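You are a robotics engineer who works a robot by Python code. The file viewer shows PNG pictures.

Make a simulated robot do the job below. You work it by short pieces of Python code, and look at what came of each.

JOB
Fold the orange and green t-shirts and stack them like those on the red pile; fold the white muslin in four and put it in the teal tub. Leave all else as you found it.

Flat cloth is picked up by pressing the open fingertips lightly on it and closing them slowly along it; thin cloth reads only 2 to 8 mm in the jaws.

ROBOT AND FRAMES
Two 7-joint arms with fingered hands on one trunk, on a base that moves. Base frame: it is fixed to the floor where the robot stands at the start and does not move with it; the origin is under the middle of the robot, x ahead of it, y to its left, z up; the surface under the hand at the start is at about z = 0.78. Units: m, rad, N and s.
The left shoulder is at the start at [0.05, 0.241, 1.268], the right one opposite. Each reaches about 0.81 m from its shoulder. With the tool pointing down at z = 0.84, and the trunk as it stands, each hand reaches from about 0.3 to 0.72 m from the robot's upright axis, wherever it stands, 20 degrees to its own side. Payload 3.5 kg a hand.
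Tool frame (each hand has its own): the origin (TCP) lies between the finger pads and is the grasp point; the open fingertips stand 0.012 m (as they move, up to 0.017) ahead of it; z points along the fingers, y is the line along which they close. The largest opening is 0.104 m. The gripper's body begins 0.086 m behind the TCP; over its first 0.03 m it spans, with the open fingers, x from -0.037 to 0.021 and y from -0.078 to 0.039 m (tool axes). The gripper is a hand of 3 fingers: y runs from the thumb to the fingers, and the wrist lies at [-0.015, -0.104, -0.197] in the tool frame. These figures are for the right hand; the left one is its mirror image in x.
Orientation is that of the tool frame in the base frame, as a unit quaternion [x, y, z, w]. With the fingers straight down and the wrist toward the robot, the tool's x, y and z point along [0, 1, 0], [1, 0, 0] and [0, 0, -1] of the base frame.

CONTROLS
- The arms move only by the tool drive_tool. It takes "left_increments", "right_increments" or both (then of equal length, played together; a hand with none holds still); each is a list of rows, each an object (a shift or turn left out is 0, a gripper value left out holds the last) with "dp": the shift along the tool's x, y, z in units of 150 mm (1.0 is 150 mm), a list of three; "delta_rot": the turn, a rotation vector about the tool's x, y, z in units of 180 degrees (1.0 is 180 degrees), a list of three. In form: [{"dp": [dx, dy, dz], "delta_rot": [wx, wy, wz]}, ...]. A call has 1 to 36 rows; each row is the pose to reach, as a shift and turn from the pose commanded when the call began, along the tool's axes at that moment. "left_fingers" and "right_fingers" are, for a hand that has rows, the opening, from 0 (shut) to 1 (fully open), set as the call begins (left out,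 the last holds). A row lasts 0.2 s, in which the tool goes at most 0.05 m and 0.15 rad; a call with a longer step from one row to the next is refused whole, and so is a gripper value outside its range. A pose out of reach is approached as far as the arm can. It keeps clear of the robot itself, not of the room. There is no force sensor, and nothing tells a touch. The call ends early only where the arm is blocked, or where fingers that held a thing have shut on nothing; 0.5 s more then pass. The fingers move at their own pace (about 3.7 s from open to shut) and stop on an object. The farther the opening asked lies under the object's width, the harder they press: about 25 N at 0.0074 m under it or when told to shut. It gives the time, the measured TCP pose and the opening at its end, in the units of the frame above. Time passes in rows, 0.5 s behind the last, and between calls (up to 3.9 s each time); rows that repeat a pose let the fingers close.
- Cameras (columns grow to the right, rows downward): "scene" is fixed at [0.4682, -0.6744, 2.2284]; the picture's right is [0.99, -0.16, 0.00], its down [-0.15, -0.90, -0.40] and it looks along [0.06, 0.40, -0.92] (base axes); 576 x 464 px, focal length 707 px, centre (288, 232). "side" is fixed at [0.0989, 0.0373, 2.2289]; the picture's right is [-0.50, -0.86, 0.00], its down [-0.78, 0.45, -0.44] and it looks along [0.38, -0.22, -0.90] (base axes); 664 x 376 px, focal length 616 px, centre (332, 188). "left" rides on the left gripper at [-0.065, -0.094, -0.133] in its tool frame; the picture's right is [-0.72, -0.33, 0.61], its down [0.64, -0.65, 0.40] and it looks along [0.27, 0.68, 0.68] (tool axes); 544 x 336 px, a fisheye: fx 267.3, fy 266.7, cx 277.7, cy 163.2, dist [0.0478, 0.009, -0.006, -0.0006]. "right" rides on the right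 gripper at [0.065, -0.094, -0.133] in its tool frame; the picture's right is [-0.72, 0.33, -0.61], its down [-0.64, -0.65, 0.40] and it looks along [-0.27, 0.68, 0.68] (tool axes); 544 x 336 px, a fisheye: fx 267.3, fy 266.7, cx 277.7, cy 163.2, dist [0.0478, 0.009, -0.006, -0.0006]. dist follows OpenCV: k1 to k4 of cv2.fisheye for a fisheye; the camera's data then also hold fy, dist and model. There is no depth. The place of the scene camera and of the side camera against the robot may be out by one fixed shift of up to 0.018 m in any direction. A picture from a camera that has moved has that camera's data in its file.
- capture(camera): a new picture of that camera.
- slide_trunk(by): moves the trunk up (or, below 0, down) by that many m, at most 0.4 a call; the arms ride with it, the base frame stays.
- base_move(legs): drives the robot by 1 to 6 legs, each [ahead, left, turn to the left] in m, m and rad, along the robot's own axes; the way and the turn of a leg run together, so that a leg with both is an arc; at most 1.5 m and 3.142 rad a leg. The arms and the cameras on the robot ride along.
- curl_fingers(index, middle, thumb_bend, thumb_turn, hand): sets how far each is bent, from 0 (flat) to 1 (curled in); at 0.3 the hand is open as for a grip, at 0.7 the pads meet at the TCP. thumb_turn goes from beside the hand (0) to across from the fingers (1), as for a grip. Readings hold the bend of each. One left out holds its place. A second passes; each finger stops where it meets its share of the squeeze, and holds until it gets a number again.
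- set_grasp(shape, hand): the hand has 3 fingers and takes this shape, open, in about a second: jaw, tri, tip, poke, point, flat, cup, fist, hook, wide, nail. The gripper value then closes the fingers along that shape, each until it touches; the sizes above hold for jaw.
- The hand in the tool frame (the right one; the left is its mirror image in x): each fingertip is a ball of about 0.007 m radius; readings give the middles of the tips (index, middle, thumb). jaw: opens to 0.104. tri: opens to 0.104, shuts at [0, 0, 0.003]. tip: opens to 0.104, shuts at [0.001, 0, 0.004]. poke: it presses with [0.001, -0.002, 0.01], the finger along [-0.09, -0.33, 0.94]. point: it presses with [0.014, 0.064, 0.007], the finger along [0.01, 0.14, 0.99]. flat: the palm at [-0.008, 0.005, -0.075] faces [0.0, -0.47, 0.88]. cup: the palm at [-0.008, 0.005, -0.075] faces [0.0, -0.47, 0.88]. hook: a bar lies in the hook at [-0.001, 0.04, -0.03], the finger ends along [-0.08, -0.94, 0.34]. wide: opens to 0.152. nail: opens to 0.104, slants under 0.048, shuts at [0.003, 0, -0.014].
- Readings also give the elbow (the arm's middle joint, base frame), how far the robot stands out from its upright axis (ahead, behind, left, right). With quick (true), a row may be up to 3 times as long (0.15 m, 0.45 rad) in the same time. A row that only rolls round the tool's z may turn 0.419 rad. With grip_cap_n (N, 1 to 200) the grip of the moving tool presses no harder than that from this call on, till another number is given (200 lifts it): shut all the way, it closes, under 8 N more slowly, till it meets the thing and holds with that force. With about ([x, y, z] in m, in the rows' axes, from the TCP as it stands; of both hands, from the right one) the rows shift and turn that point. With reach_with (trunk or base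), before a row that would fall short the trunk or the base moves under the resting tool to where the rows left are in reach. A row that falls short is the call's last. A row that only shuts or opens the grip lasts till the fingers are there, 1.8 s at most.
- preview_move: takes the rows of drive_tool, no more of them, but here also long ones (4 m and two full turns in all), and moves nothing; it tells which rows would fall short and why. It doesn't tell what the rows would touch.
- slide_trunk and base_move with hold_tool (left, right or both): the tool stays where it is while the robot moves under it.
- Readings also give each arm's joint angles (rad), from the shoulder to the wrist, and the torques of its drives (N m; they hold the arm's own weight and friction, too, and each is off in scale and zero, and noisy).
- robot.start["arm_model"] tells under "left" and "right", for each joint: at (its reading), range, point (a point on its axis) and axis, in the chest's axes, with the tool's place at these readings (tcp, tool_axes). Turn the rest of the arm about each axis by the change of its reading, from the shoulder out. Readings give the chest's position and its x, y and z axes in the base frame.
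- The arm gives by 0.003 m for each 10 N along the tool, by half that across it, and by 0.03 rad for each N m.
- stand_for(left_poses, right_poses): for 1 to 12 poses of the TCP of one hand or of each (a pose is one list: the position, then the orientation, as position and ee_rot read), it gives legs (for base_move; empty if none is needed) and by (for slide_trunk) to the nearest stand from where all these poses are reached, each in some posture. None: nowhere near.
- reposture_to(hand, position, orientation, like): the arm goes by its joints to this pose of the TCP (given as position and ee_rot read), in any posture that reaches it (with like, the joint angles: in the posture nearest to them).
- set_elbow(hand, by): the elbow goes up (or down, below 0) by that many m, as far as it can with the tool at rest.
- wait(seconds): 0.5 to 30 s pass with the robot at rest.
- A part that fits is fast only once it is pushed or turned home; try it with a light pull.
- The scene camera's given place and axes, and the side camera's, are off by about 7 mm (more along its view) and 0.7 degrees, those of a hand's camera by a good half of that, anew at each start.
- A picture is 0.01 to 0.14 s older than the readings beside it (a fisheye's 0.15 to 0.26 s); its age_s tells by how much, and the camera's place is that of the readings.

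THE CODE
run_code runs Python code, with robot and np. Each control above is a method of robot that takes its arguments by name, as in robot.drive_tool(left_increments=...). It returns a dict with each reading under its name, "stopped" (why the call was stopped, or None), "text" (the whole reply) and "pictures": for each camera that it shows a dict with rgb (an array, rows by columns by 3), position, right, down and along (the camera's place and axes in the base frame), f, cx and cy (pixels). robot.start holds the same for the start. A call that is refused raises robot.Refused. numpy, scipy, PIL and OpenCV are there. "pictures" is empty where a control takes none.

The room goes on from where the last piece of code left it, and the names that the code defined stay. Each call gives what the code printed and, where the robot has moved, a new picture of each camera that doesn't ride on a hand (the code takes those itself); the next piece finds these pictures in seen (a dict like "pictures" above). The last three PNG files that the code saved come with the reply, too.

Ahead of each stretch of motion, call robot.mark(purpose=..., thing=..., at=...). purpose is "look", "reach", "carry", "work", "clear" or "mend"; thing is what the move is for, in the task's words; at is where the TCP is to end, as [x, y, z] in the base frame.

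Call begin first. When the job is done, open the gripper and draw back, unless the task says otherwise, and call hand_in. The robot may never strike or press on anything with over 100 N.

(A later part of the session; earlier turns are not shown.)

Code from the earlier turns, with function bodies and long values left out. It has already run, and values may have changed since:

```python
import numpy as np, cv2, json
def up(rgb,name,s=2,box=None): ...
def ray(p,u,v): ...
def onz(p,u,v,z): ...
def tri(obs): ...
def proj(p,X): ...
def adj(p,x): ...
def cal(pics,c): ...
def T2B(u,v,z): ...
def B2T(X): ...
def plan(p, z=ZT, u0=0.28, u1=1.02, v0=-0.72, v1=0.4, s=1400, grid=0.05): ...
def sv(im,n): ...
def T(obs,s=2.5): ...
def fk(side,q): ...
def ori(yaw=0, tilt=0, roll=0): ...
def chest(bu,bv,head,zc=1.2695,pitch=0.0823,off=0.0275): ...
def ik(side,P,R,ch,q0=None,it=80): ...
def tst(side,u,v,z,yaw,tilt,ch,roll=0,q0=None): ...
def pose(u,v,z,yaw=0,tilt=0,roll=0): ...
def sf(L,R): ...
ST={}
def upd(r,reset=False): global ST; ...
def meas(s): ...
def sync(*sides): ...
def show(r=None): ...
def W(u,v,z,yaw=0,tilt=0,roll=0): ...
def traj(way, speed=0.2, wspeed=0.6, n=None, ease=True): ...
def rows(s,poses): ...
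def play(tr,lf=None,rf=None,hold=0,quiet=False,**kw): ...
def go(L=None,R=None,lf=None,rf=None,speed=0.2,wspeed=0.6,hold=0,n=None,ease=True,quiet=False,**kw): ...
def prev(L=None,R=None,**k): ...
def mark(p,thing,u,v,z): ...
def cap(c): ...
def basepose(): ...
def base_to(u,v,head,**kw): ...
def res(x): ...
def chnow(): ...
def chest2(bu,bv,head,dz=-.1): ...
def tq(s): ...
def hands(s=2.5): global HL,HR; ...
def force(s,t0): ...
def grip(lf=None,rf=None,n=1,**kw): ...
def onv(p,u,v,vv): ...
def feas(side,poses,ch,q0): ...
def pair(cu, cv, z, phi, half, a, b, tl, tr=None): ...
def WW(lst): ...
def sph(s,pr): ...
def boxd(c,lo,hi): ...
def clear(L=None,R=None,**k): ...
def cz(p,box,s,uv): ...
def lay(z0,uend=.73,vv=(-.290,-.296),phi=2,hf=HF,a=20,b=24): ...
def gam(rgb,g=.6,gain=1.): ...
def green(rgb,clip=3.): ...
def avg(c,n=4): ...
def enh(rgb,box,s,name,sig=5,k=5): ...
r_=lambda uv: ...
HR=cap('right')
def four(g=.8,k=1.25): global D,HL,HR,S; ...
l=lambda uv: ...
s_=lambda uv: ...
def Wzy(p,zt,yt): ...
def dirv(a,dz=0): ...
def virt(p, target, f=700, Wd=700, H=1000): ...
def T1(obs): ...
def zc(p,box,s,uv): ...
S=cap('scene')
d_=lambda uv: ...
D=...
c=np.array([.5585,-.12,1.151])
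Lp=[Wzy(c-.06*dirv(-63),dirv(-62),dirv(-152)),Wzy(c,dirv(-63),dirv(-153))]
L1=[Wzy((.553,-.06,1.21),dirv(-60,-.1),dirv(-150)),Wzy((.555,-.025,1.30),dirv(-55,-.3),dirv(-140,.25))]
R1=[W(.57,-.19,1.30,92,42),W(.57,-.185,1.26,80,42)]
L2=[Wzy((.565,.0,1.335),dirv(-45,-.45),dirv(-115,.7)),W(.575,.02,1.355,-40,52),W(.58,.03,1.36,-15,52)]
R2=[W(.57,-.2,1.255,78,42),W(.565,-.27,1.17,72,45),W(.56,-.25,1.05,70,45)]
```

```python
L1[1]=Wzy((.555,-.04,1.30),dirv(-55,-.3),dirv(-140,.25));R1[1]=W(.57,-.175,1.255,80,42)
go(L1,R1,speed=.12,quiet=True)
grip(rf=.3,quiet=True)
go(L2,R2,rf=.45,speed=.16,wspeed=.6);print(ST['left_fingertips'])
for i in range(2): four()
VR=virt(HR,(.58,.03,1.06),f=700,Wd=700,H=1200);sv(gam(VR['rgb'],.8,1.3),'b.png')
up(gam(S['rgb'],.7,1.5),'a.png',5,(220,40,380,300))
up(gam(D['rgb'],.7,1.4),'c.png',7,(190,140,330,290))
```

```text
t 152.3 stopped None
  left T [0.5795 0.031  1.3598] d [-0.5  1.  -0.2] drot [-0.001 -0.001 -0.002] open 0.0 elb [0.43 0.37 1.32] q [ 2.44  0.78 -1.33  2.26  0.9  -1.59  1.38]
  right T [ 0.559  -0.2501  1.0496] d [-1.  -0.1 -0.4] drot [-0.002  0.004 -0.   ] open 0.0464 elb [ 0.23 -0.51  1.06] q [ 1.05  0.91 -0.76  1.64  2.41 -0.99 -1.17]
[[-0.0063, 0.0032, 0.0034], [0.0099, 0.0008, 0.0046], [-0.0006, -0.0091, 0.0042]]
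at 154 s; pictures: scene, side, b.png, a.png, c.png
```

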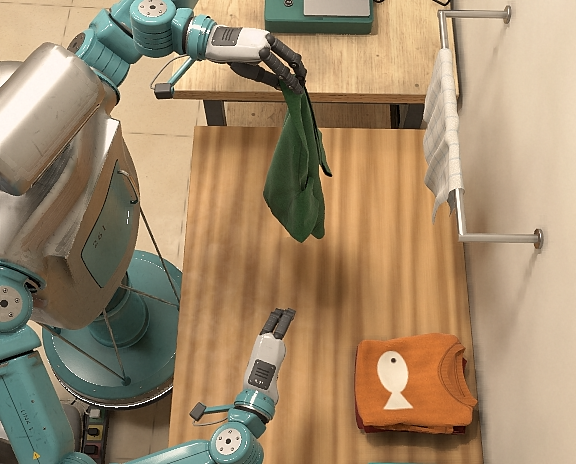

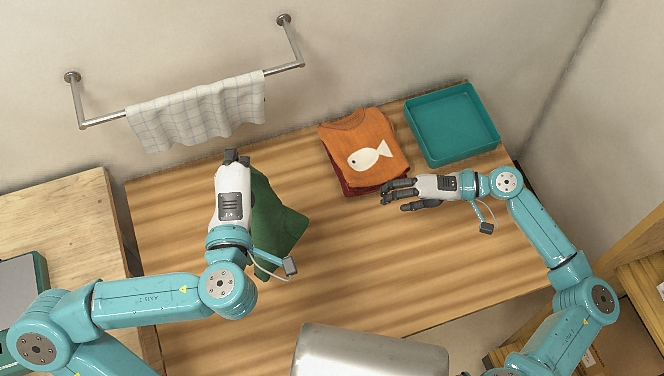

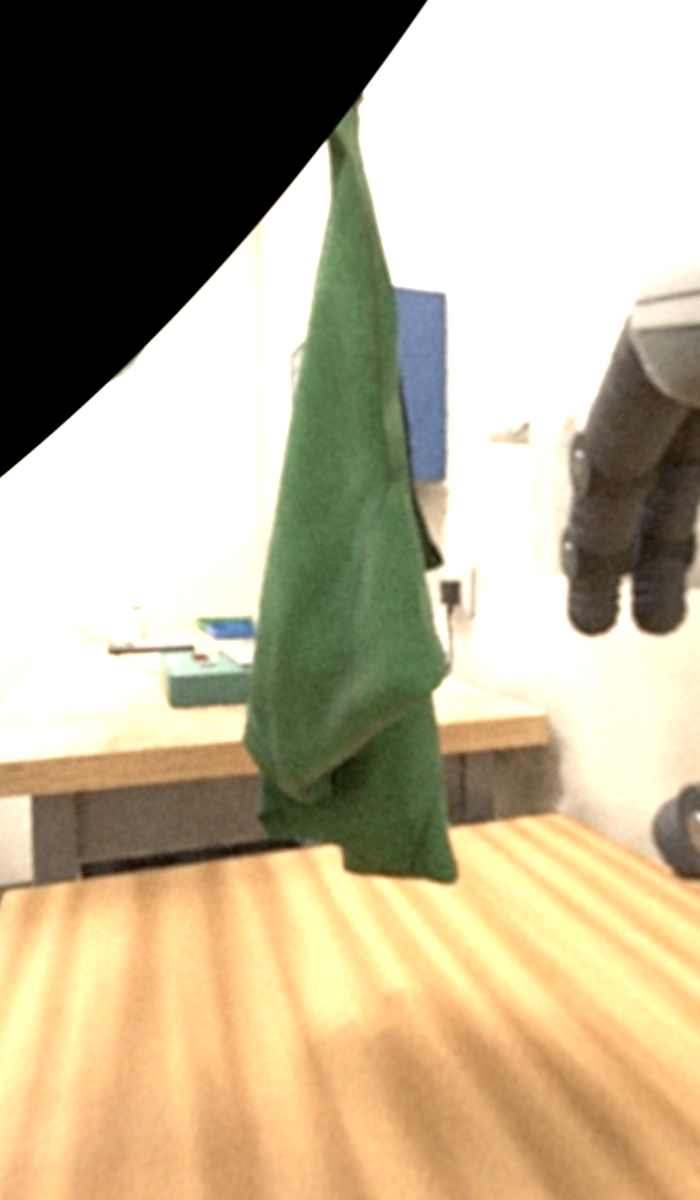

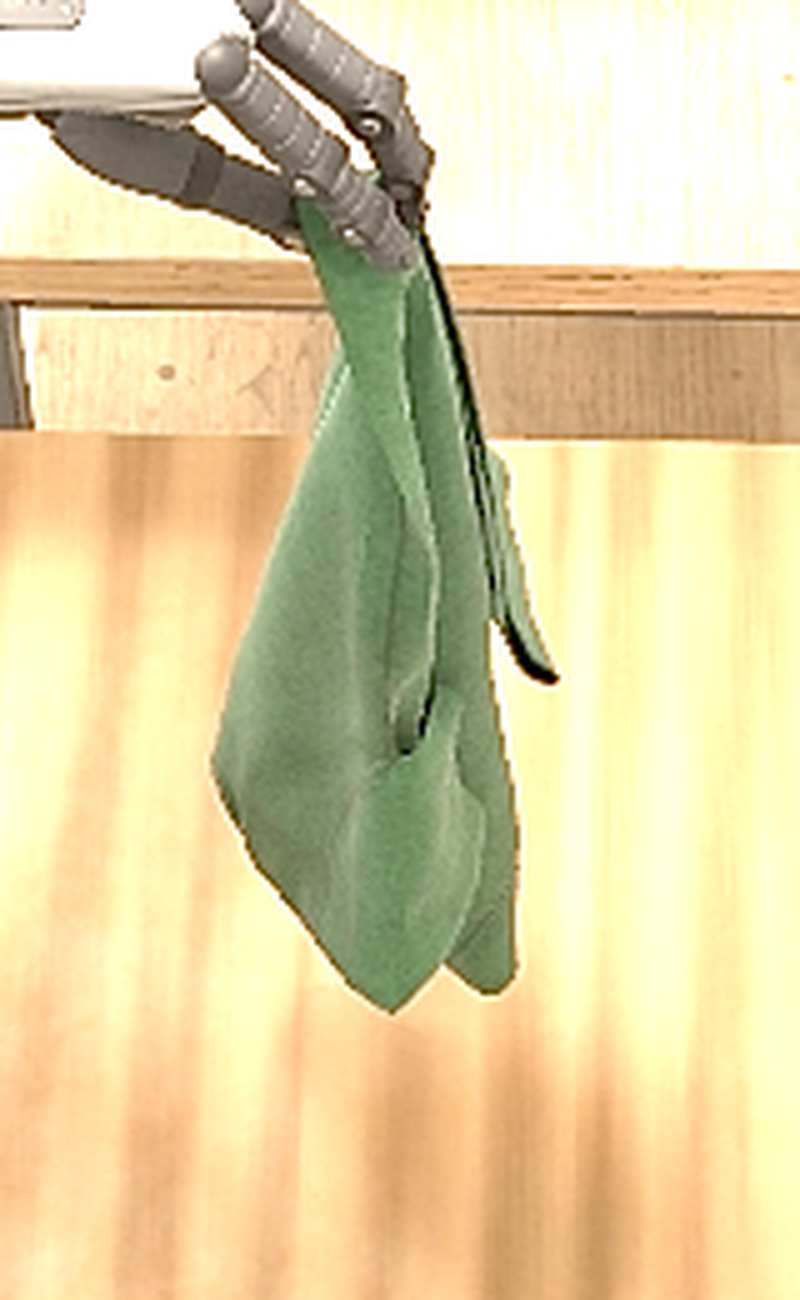

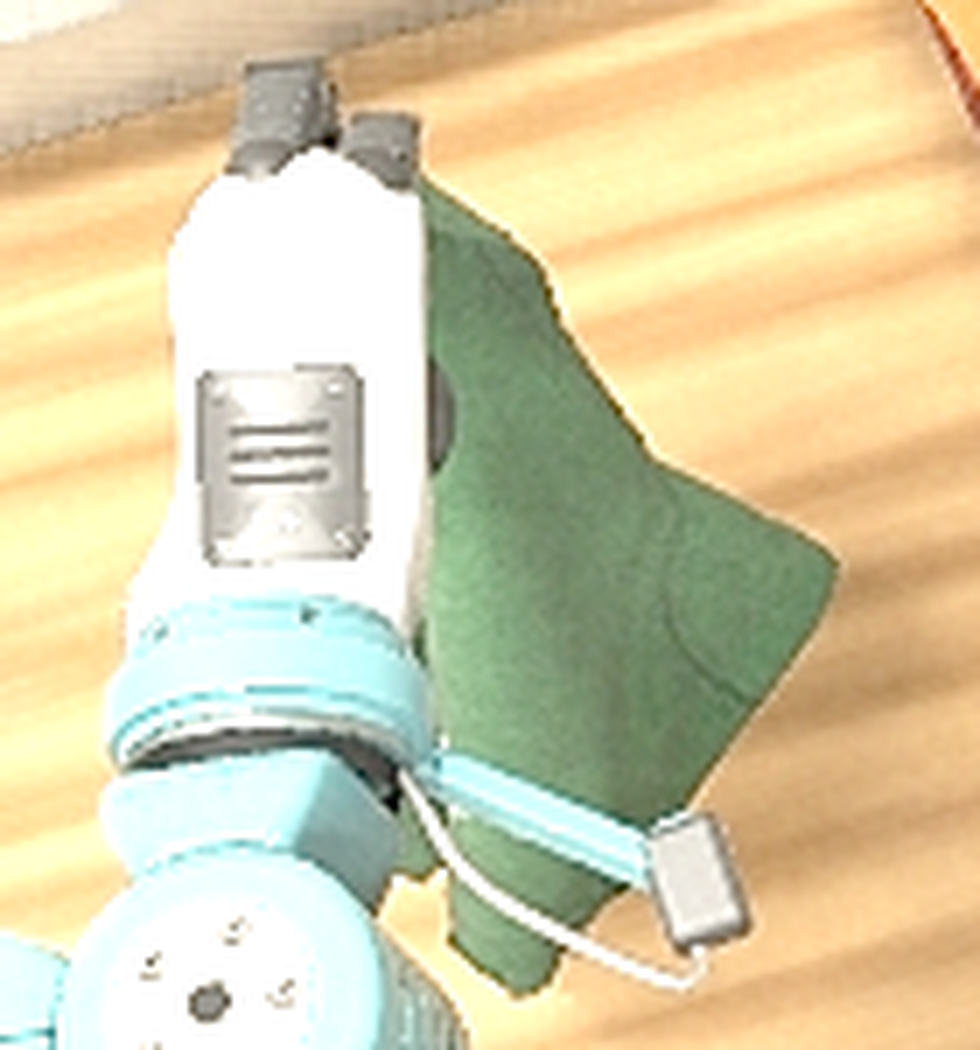

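```python
for i in range(3): D=cap('side')
D=avg('side',3);S=avg('scene',3);HR=avg('right',5)
VR=virt(HR,(.57,.0,.97),f=1500,Wd=700,H=1000);sv(gam(VR['rgb'],.8,1.5),'b.png')
up(gam(S['rgb'],.7,1.6),'a.png',9,(245,140,345,255))
up(gam(D['rgb'],.7,1.4),'c.png',10,(235,180,325,290))
```

```text
at 154 s; pictures: b.png, a.png, c.png
```

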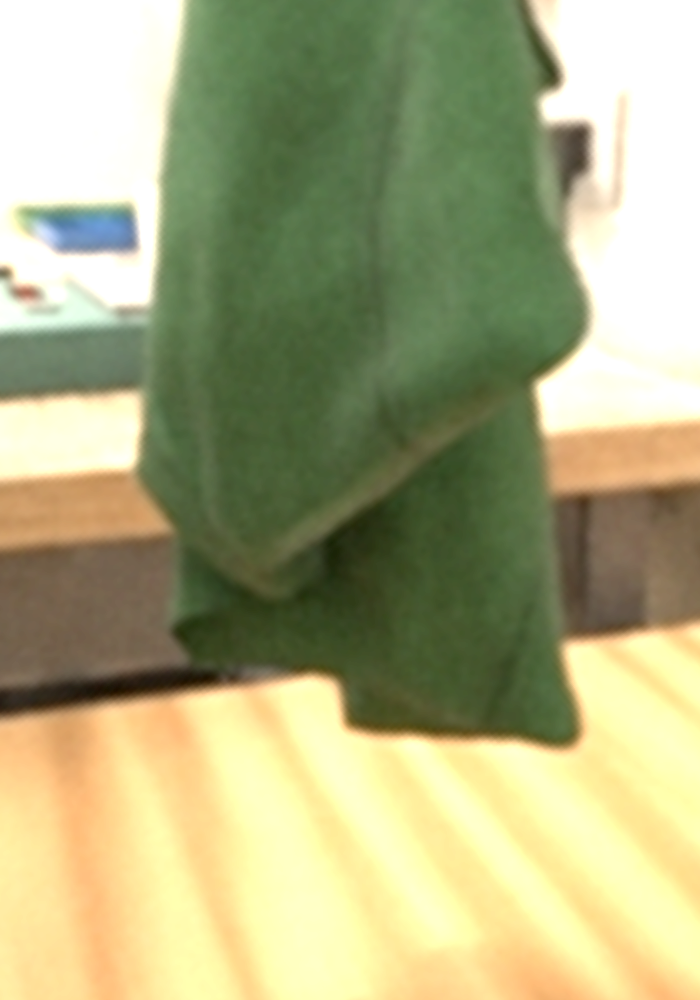

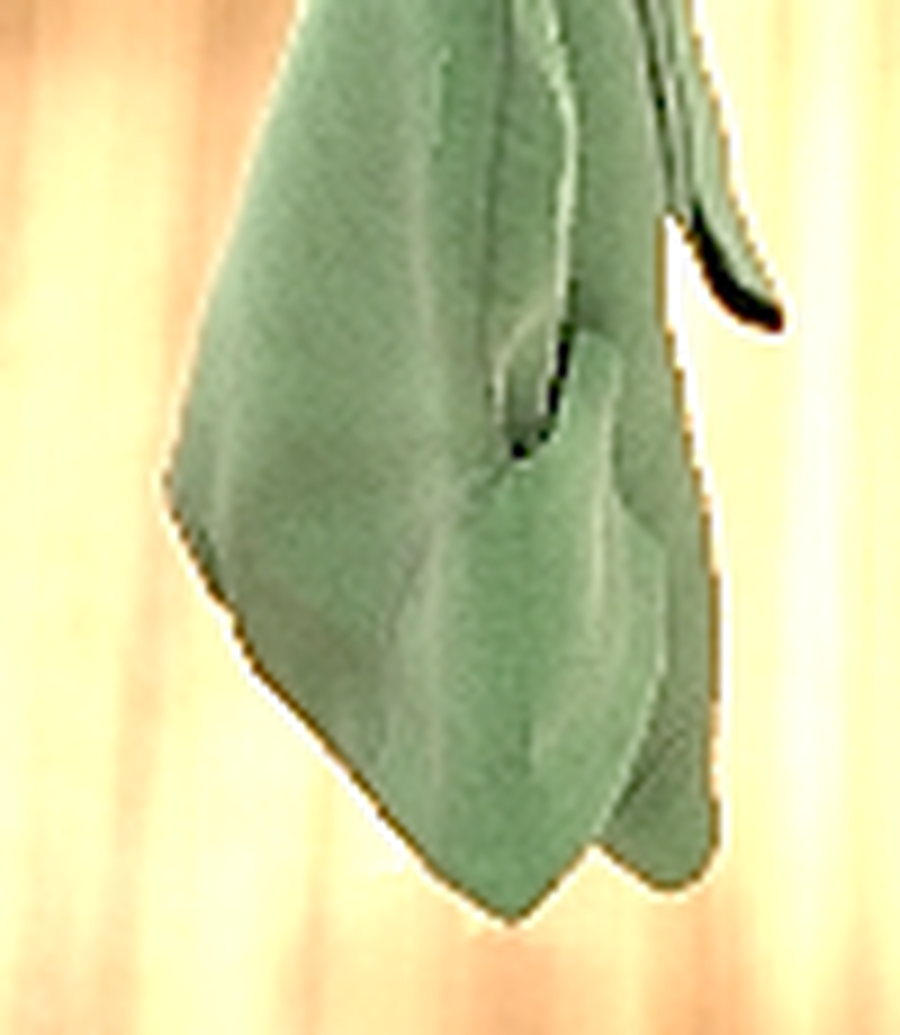

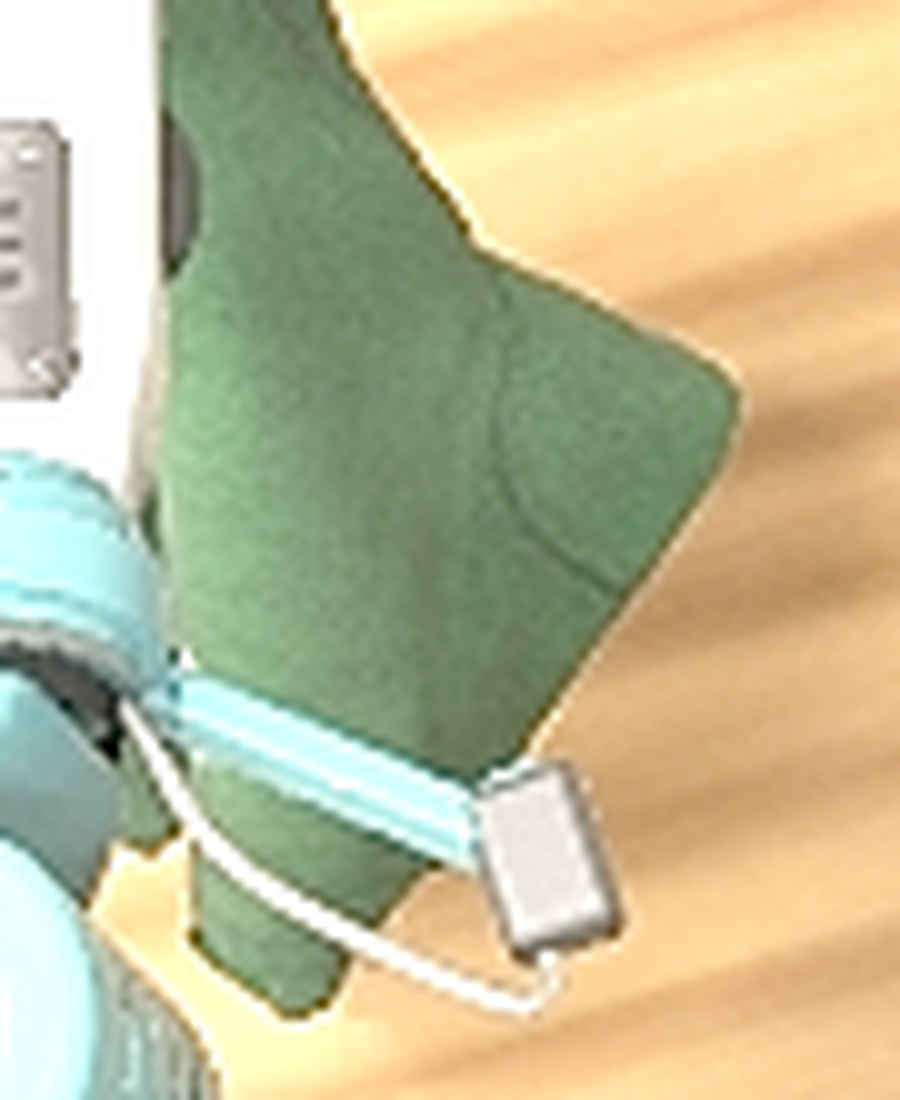

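```python
d_=lambda uv:zc(D,(235,180),10,uv);s_=lambda uv:zc(S,(245,140),9,uv)
ps,e=T1([(VR,408,450),d_((622,592))]);print('seam',ps,e)
print('fold tip',T1([s_((512,922)),d_((740,405))]),T1([s_((512,922)),d_((740,405)),(VR,560,350)]))
print('armpit',T1([s_((515,455)),d_((480,250))]))
print('seam mid',T1([(VR,378,230),d_((497,400))]))
print('collar fold',T1([(VR,140,470),d_((310,1015))]),T1([(VR,140,470),s_((165,480))]))
for z in(.92,.94):
    o,dd=ray(VR,275,595);print(B2T(o+dd*(z-o[2])/dd[2]))
print(proj(S,T2B(*ps))[0]*9+4.5-np.array([245,140])*9)
```

```text
seam [ 0.5714 -0.0387  0.9924] [0.0009 0.0009]
fold tip (array([ 0.5929, -0.0725,  1.0196]), array([0.001, 0.001])) (array([ 0.5937, -0.0733,  1.0216]), array([0.0006, 0.0023, 0.0024]))
armpit (array([ 0.5915, -0.024 ,  1.136 ]), array([0.0002, 0.0002]))
seam mid (array([ 0.5834, -0.0191,  1.0508]), array([0.0127, 0.0127]))
collar fold (array([0.5156, 0.0505, 0.9694]), array([0.0053, 0.0053])) (array([0.5187, 0.0521, 0.971 ]), array([0.0022, 0.0022]))
[0.5679 0.0703 0.92  ]
[0.5514 0.0127 0.94  ]
[405.8466 825.9886]
at 154 s; pictures: none, as the robot has not moved
```

```python
c=np.array([.561,-.023,1.001]);zd=dirv(116,.42);zd/=np.linalg.norm(zd);yd=dirv(26)
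mark('reach','green t-shirt',*c)
Rp=[Wzy((.585,-.18,.985),dirv(92,-.2),dirv(20,.5)),Wzy(c-.08*zd,zd,yd),Wzy(c,zd,yd)]
prev(R=Rp);q=ST['right_joint angles']
for p in Rp:
    q,e,pts=ik('right',p[0],p[1],chnow(),q);print(np.round(q,2),round(e,4),np.round(pts[3],2),np.round(pts[5],2))
```

```text
20 rows: every row is in reach
right fingertips at the last pose, as now bent (base frame): [[0.576, -0.114, 1.008], [0.574, -0.108, 0.992], [0.516, -0.129, 1.002]]
[ 0.7   0.58 -0.62  1.5   2.43 -0.8  -0.55] 0.0002 [ 0.23 -0.44  0.95] [ 0.51 -0.39  0.96]
[ 0.8   0.14 -0.6   0.93  2.4  -1.24 -0.01] 0.0001 [ 0.31 -0.32  0.94] [ 0.58 -0.29  0.88]
[ 0.65  0.08 -0.56  1.28  2.2  -1.04  0.17] 0.0 [ 0.27 -0.3   0.91] [ 0.54 -0.23  0.91]
at 154 s; pictures: scene, side
```

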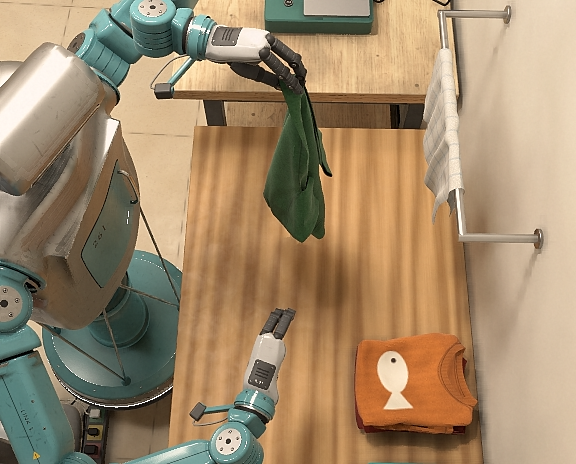

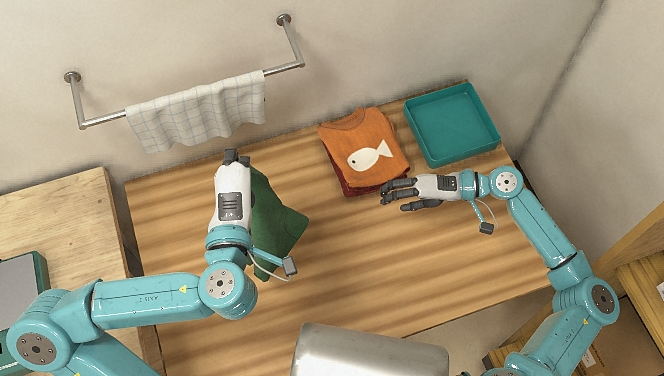

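```python
zd=dirv(116,.33);zd/=np.linalg.norm(zd)
Rp=[Wzy((.585,-.18,.995),dirv(92,-.2),dirv(20,.5)),Wzy(c-.075*zd,zd,yd),Wzy(c,zd,yd)]
go(R=Rp,rf=.36,speed=[.15,.15,.07],wspeed=.7)
four()
up(gam(D['rgb'],.7,1.4),'a.png',8,(235,180,365,300))
```

```text
t 158.9 stopped None
  left T [0.5793 0.031  1.3599] d [-0.7  1.  -0.1] drot [-0.     0.002 -0.   ] open 0.0 elb [0.43 0.37 1.32] q [ 2.44  0.78 -1.33  2.26  0.89 -1.59  1.38]
  right T [ 0.5602 -0.0234  1.0007] d [-0.8 -0.4 -0.3] drot [-0.001 -0.005 -0.003] open 0.0374 elb [ 0.29 -0.34  0.93] q [ 0.75  0.2  -0.75  1.31  2.36 -0.93  0.09]
at 160 s; pictures: scene, side, b.png, a.png
```

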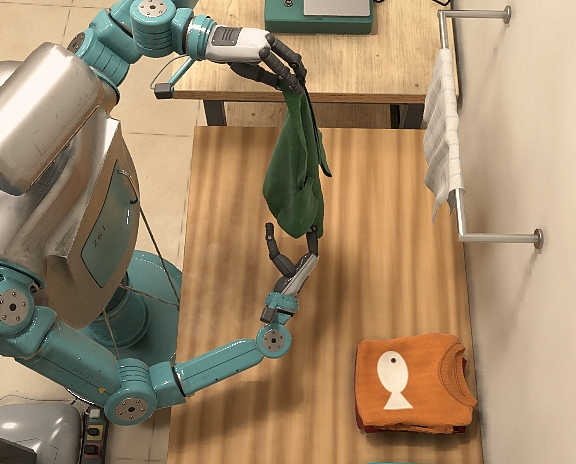

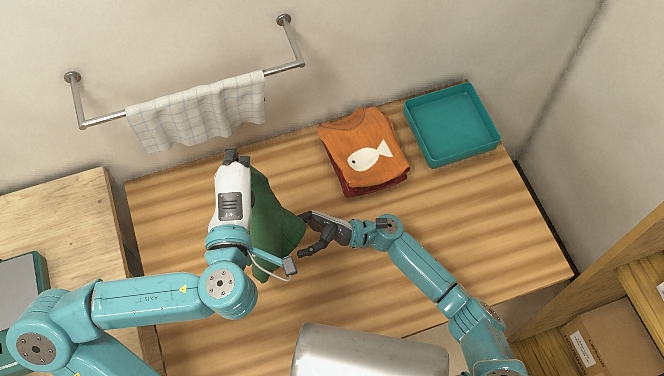

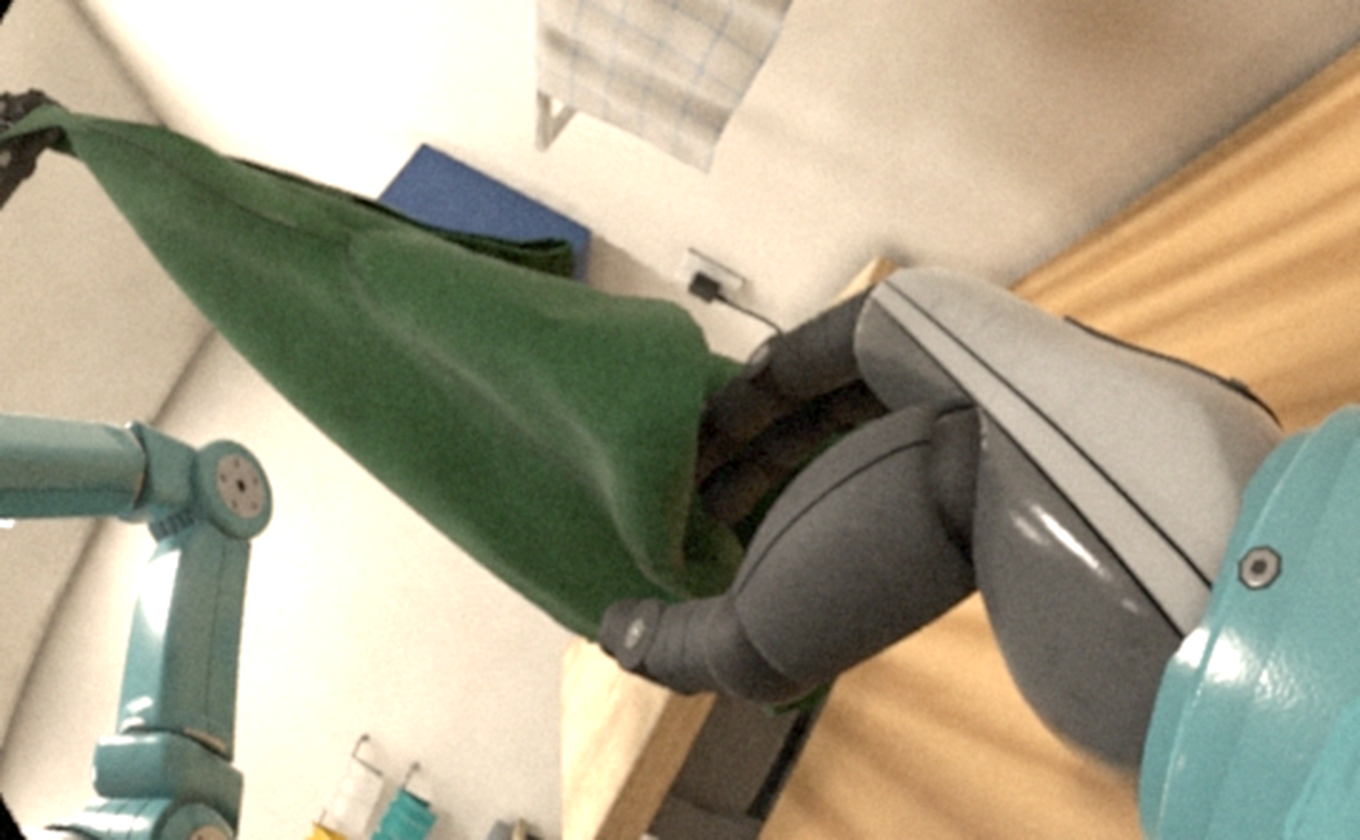

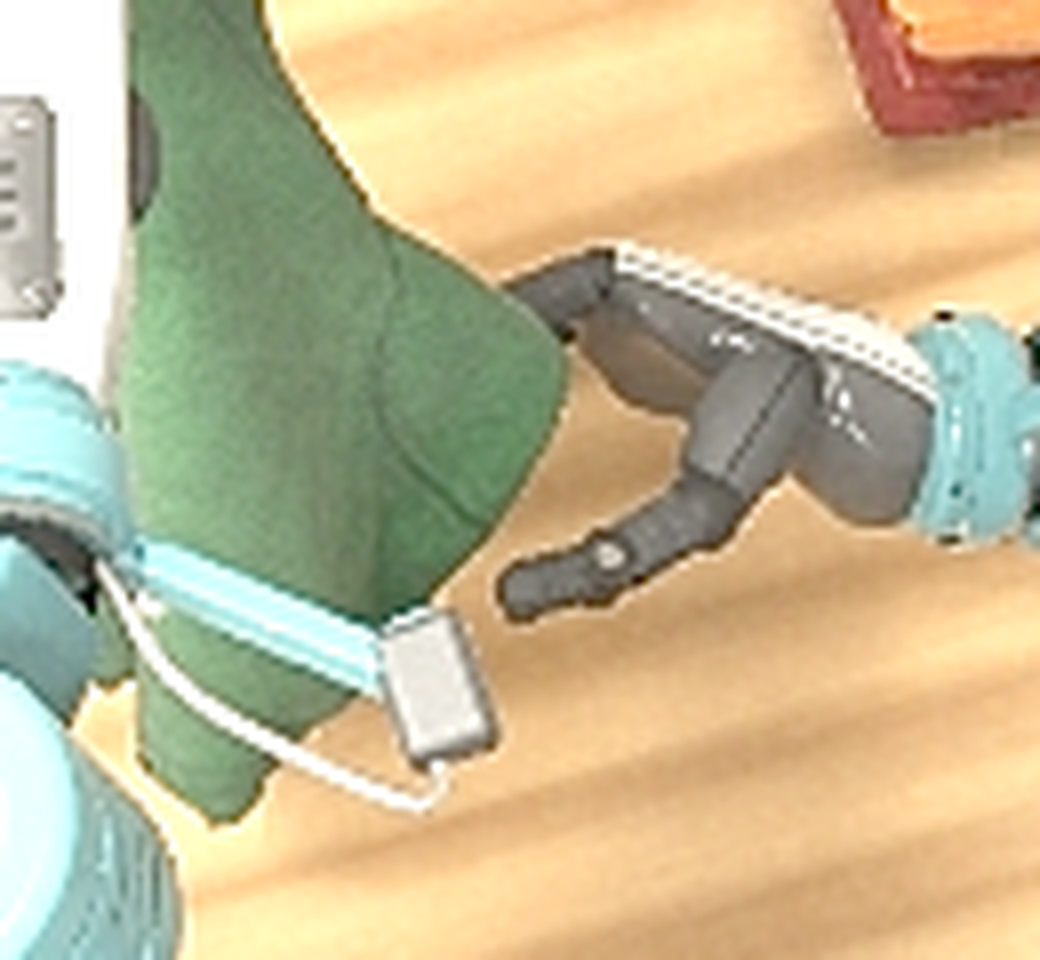

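```python
c2=c+.008*zd+[0,0,.006]
go(R=[Wzy(c2,zd,yd)],rf=0,n=3,ease=False,hold=6,grip_cap_n=12);print(ST['right_fingertips'])
four()
up(gam(D['rgb'],.7,1.4),'a.png',8,(235,180,365,300))
print(np.linalg.norm(meas('left')[0]-meas('right')[0]))
```

```text
t 161.8 stopped None
  left T [0.5793 0.031  1.3599] d [-0.7  1.  -0.1] drot [-0.     0.002 -0.   ] open 0.0 elb [0.43 0.37 1.32] q [ 2.44  0.78 -1.33  2.26  0.89 -1.59  1.38]
  right T [ 0.557  -0.0163  1.0096] d [-0.7 -0.1  0.1] drot [ 0.001 -0.003 -0.001] open 0.0 elb [ 0.29 -0.34  0.93] q [ 0.75  0.21 -0.76  1.35  2.35 -0.9   0.12]
[[0.0056, 0.005, 0.0053], [-0.0103, 0.0047, 0.005], [0.0011, -0.0113, 0.0046]]
0.3541758038037043
at 162 s; pictures: scene, side, b.png, a.png
```

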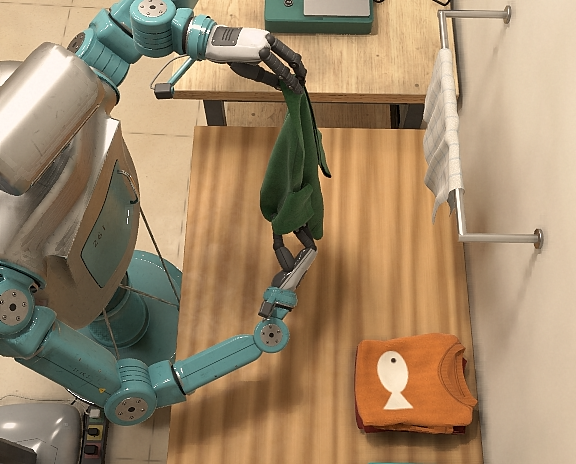

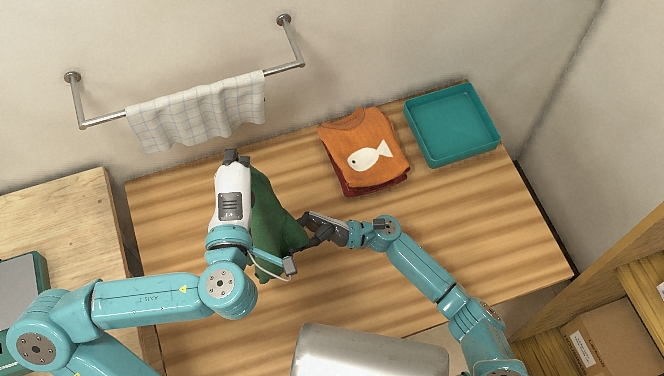

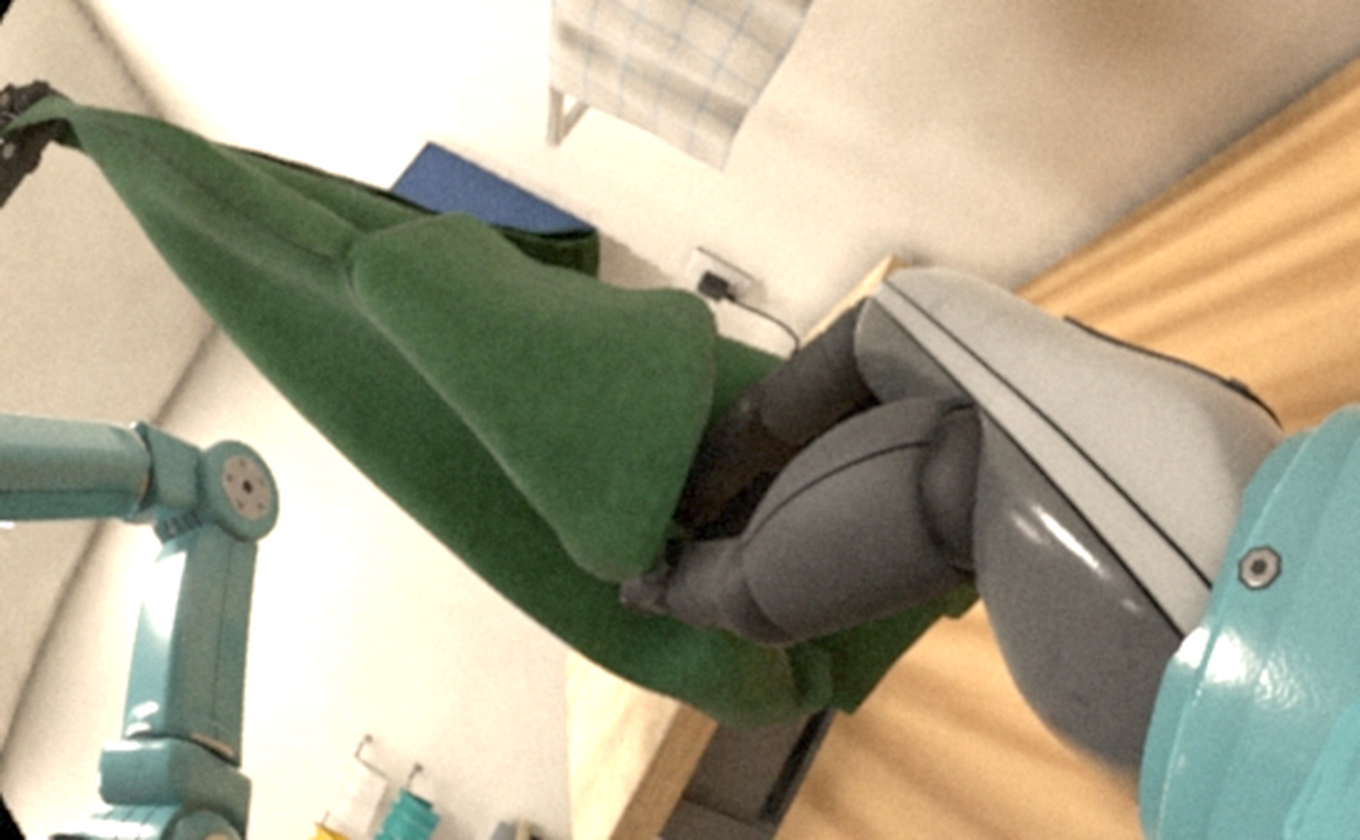

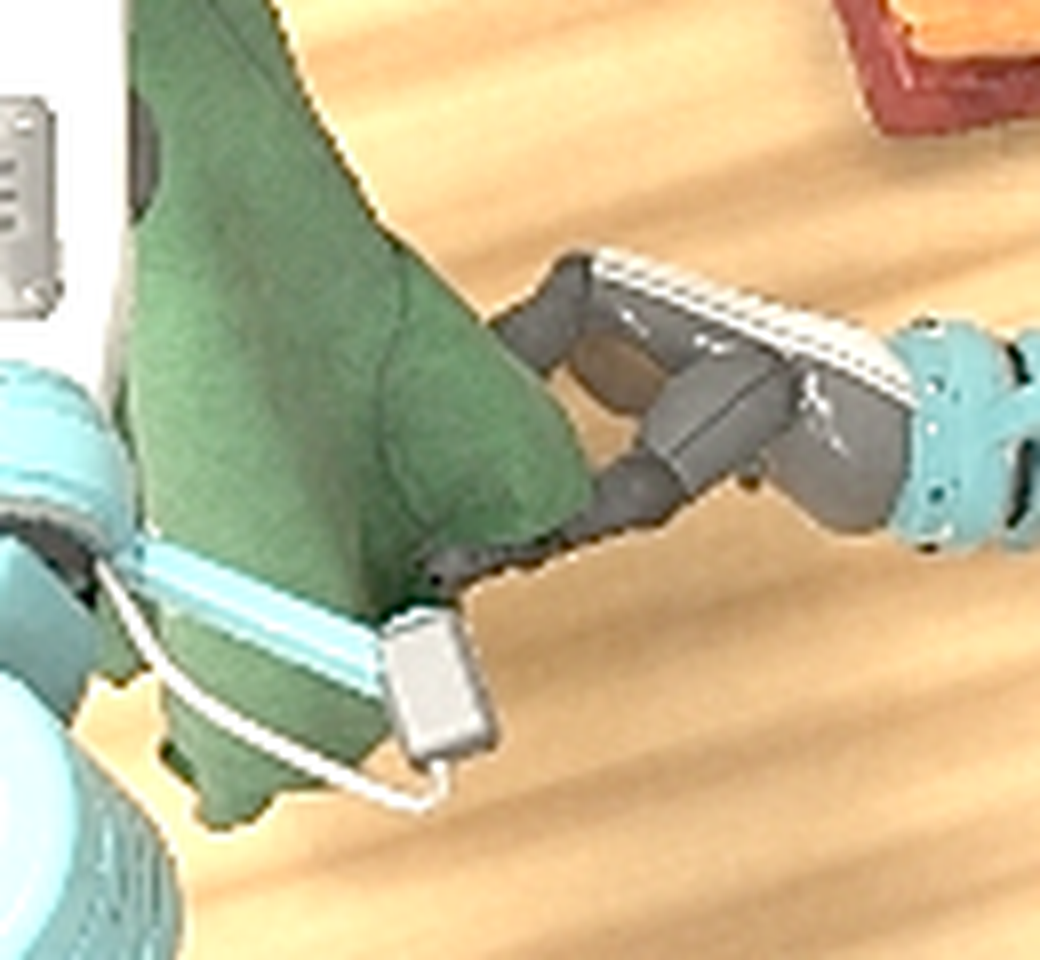

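```python
import inspect
show()
S=cap('scene'); D=cap('side')
up(S['rgb'],'a.png',2); up(D['rgb'],'b.png',2)
```

```text
t 161.8 stopped None
  left T [0.5793 0.031  1.3599] d [-0.7  1.  -0.1] drot [-0.     0.002 -0.   ] open 0.0 elb [0.43 0.37 1.32] q [ 2.44  0.78 -1.33  2.26  0.89 -1.59  1.38]
  right T [ 0.557  -0.0163  1.0096] d [-0.7 -0.1  0.1] drot [ 0.001 -0.003 -0.001] open 0.0 elb [ 0.29 -0.34  0.93] q [ 0.75  0.21 -0.76  1.35  2.35 -0.9   0.12]
at 163 s; pictures: a.png, b.png
```

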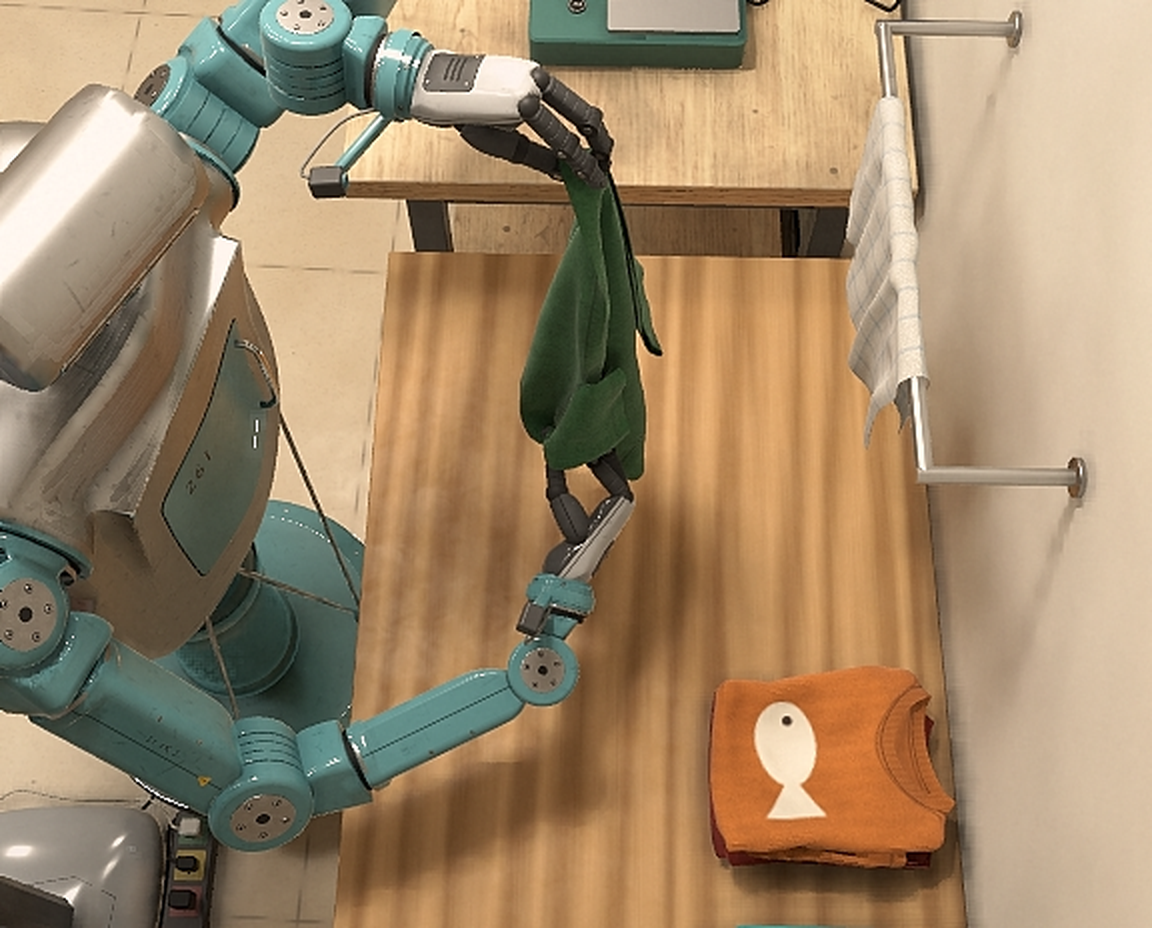

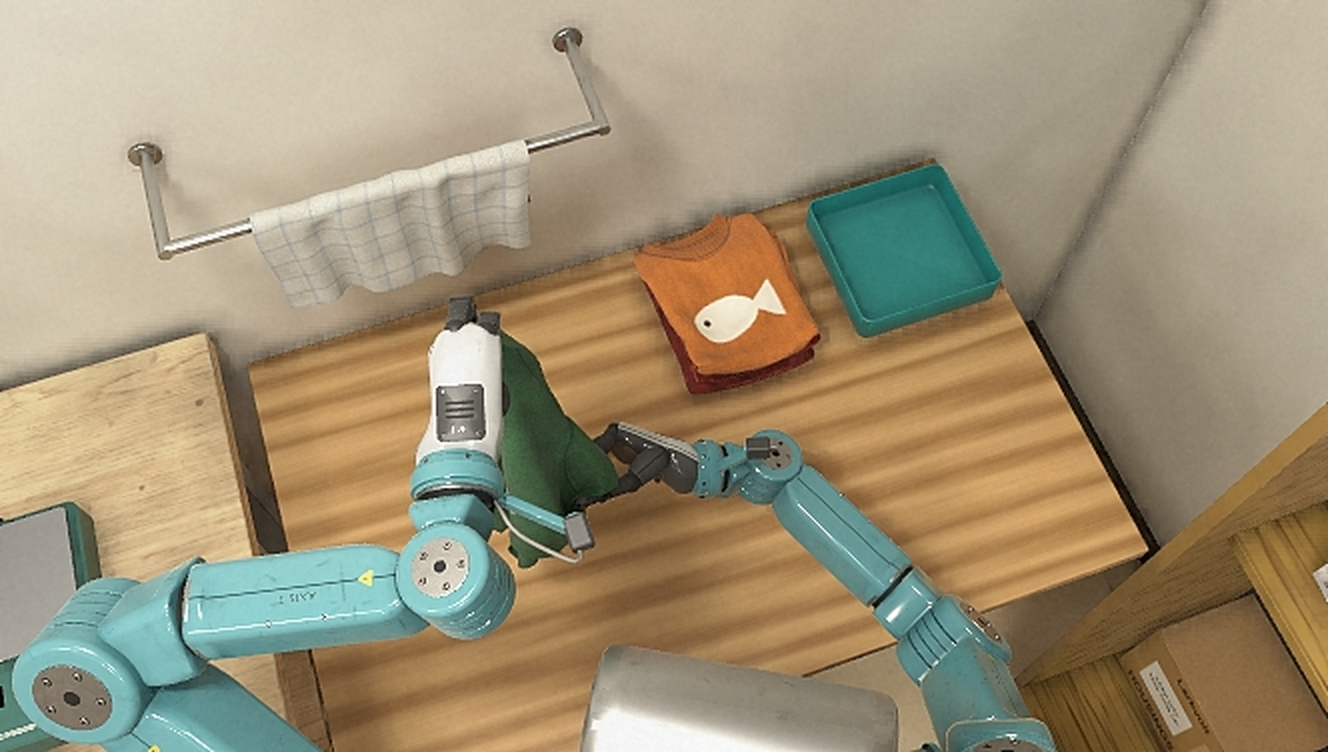

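```python
for b in [(.125,.015,-2),(.125,.015,0),(.11,.015,0)]:
    ch=chest2(*b);print(b)
    for s,v,q0 in(('left',.225,ST['left']['joint angles'] if False else [2.44,.78,-1.33,2.26,.89,-1.59,1.38]),('right',-.13,[1.2,.4,-1.3,1.4,.6,-1.2,1.0])):
        P=[(.66,v,1.23,0,40),(.68,v,1.21,0,40),(.6,v,1.12,0,25),(.52,v,1.035,0,10),(.62,v,.95,0,15),(.72,v,.85,0,20),(.775,v,.805,0,20),(.70,v,.792,0,0)]
        print(s,feas(s,P,ch,q0))
print(ST.keys())
```

```text
(0.125, 0.015, -2)
left 0.000/1.07/2.32 0.000/1.06/2.29 0.016/1.14/2.49 0.098/1.24/2.49 0.000/1.11/2.40 0.000/0.90/1.91 0.000/0.75/1.56 0.000/0.82/1.71
right 0.000/0.64/2.22 0.000/0.67/2.18 0.000/0.73/2.42 0.044/0.76/2.49 0.000/0.73/2.29 0.000/0.60/1.80 0.000/0.48/1.44 0.000/0.54/1.59
(0.125, 0.015, 0)
left 0.000/1.02/2.29 0.000/1.00/2.26 0.003/1.09/2.49 0.084/1.17/2.49 0.000/1.05/2.37 0.000/0.85/1.87 0.000/0.69/1.52 0.000/0.76/1.67
right 0.000/0.69/2.25 0.000/0.72/2.22 0.000/0.78/2.45 0.058/0.81/2.49 0.000/0.78/2.33 0.000/0.66/1.84 0.000/0.53/1.49 0.000/0.59/1.63
(0.11, 0.015, 0)
left 0.000/1.00/2.24 0.000/0.98/2.20 0.000/1.07/2.45 0.061/1.15/2.49 0.000/1.03/2.31 0.000/0.82/1.81 0.000/0.66/1.45 0.000/0.73/1.60
right 0.000/0.68/2.20 0.000/0.70/2.16 0.000/0.77/2.40 0.036/0.81/2.49 0.000/0.77/2.27 0.000/0.64/1.77 0.000/0.50/1.41 0.000/0.57/1.56
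dict_keys(['stopped', 'text', 'clock', 'left_position', 'left_ee_rot', 'left_opening', 'left_shape', 'left_bend', 'left_fingertips', 'left_joint angles', 'left_joint torques', 'left_elbow', 'right_position', 'right_ee_rot', 'right_opening', 'right_shape', 'right_bend', 'right_fingertips', 'right_joint angles', 'right_joint torques', 'right_elbow', "right joints allow a turn about the tool's z of", 'trunk travel left (down, up)', 'robot x, y, heading', 'stands out', 'chest position', 'chest axes', 'pictures'])
at 163 s; pictures: none, as the robot has not moved
```

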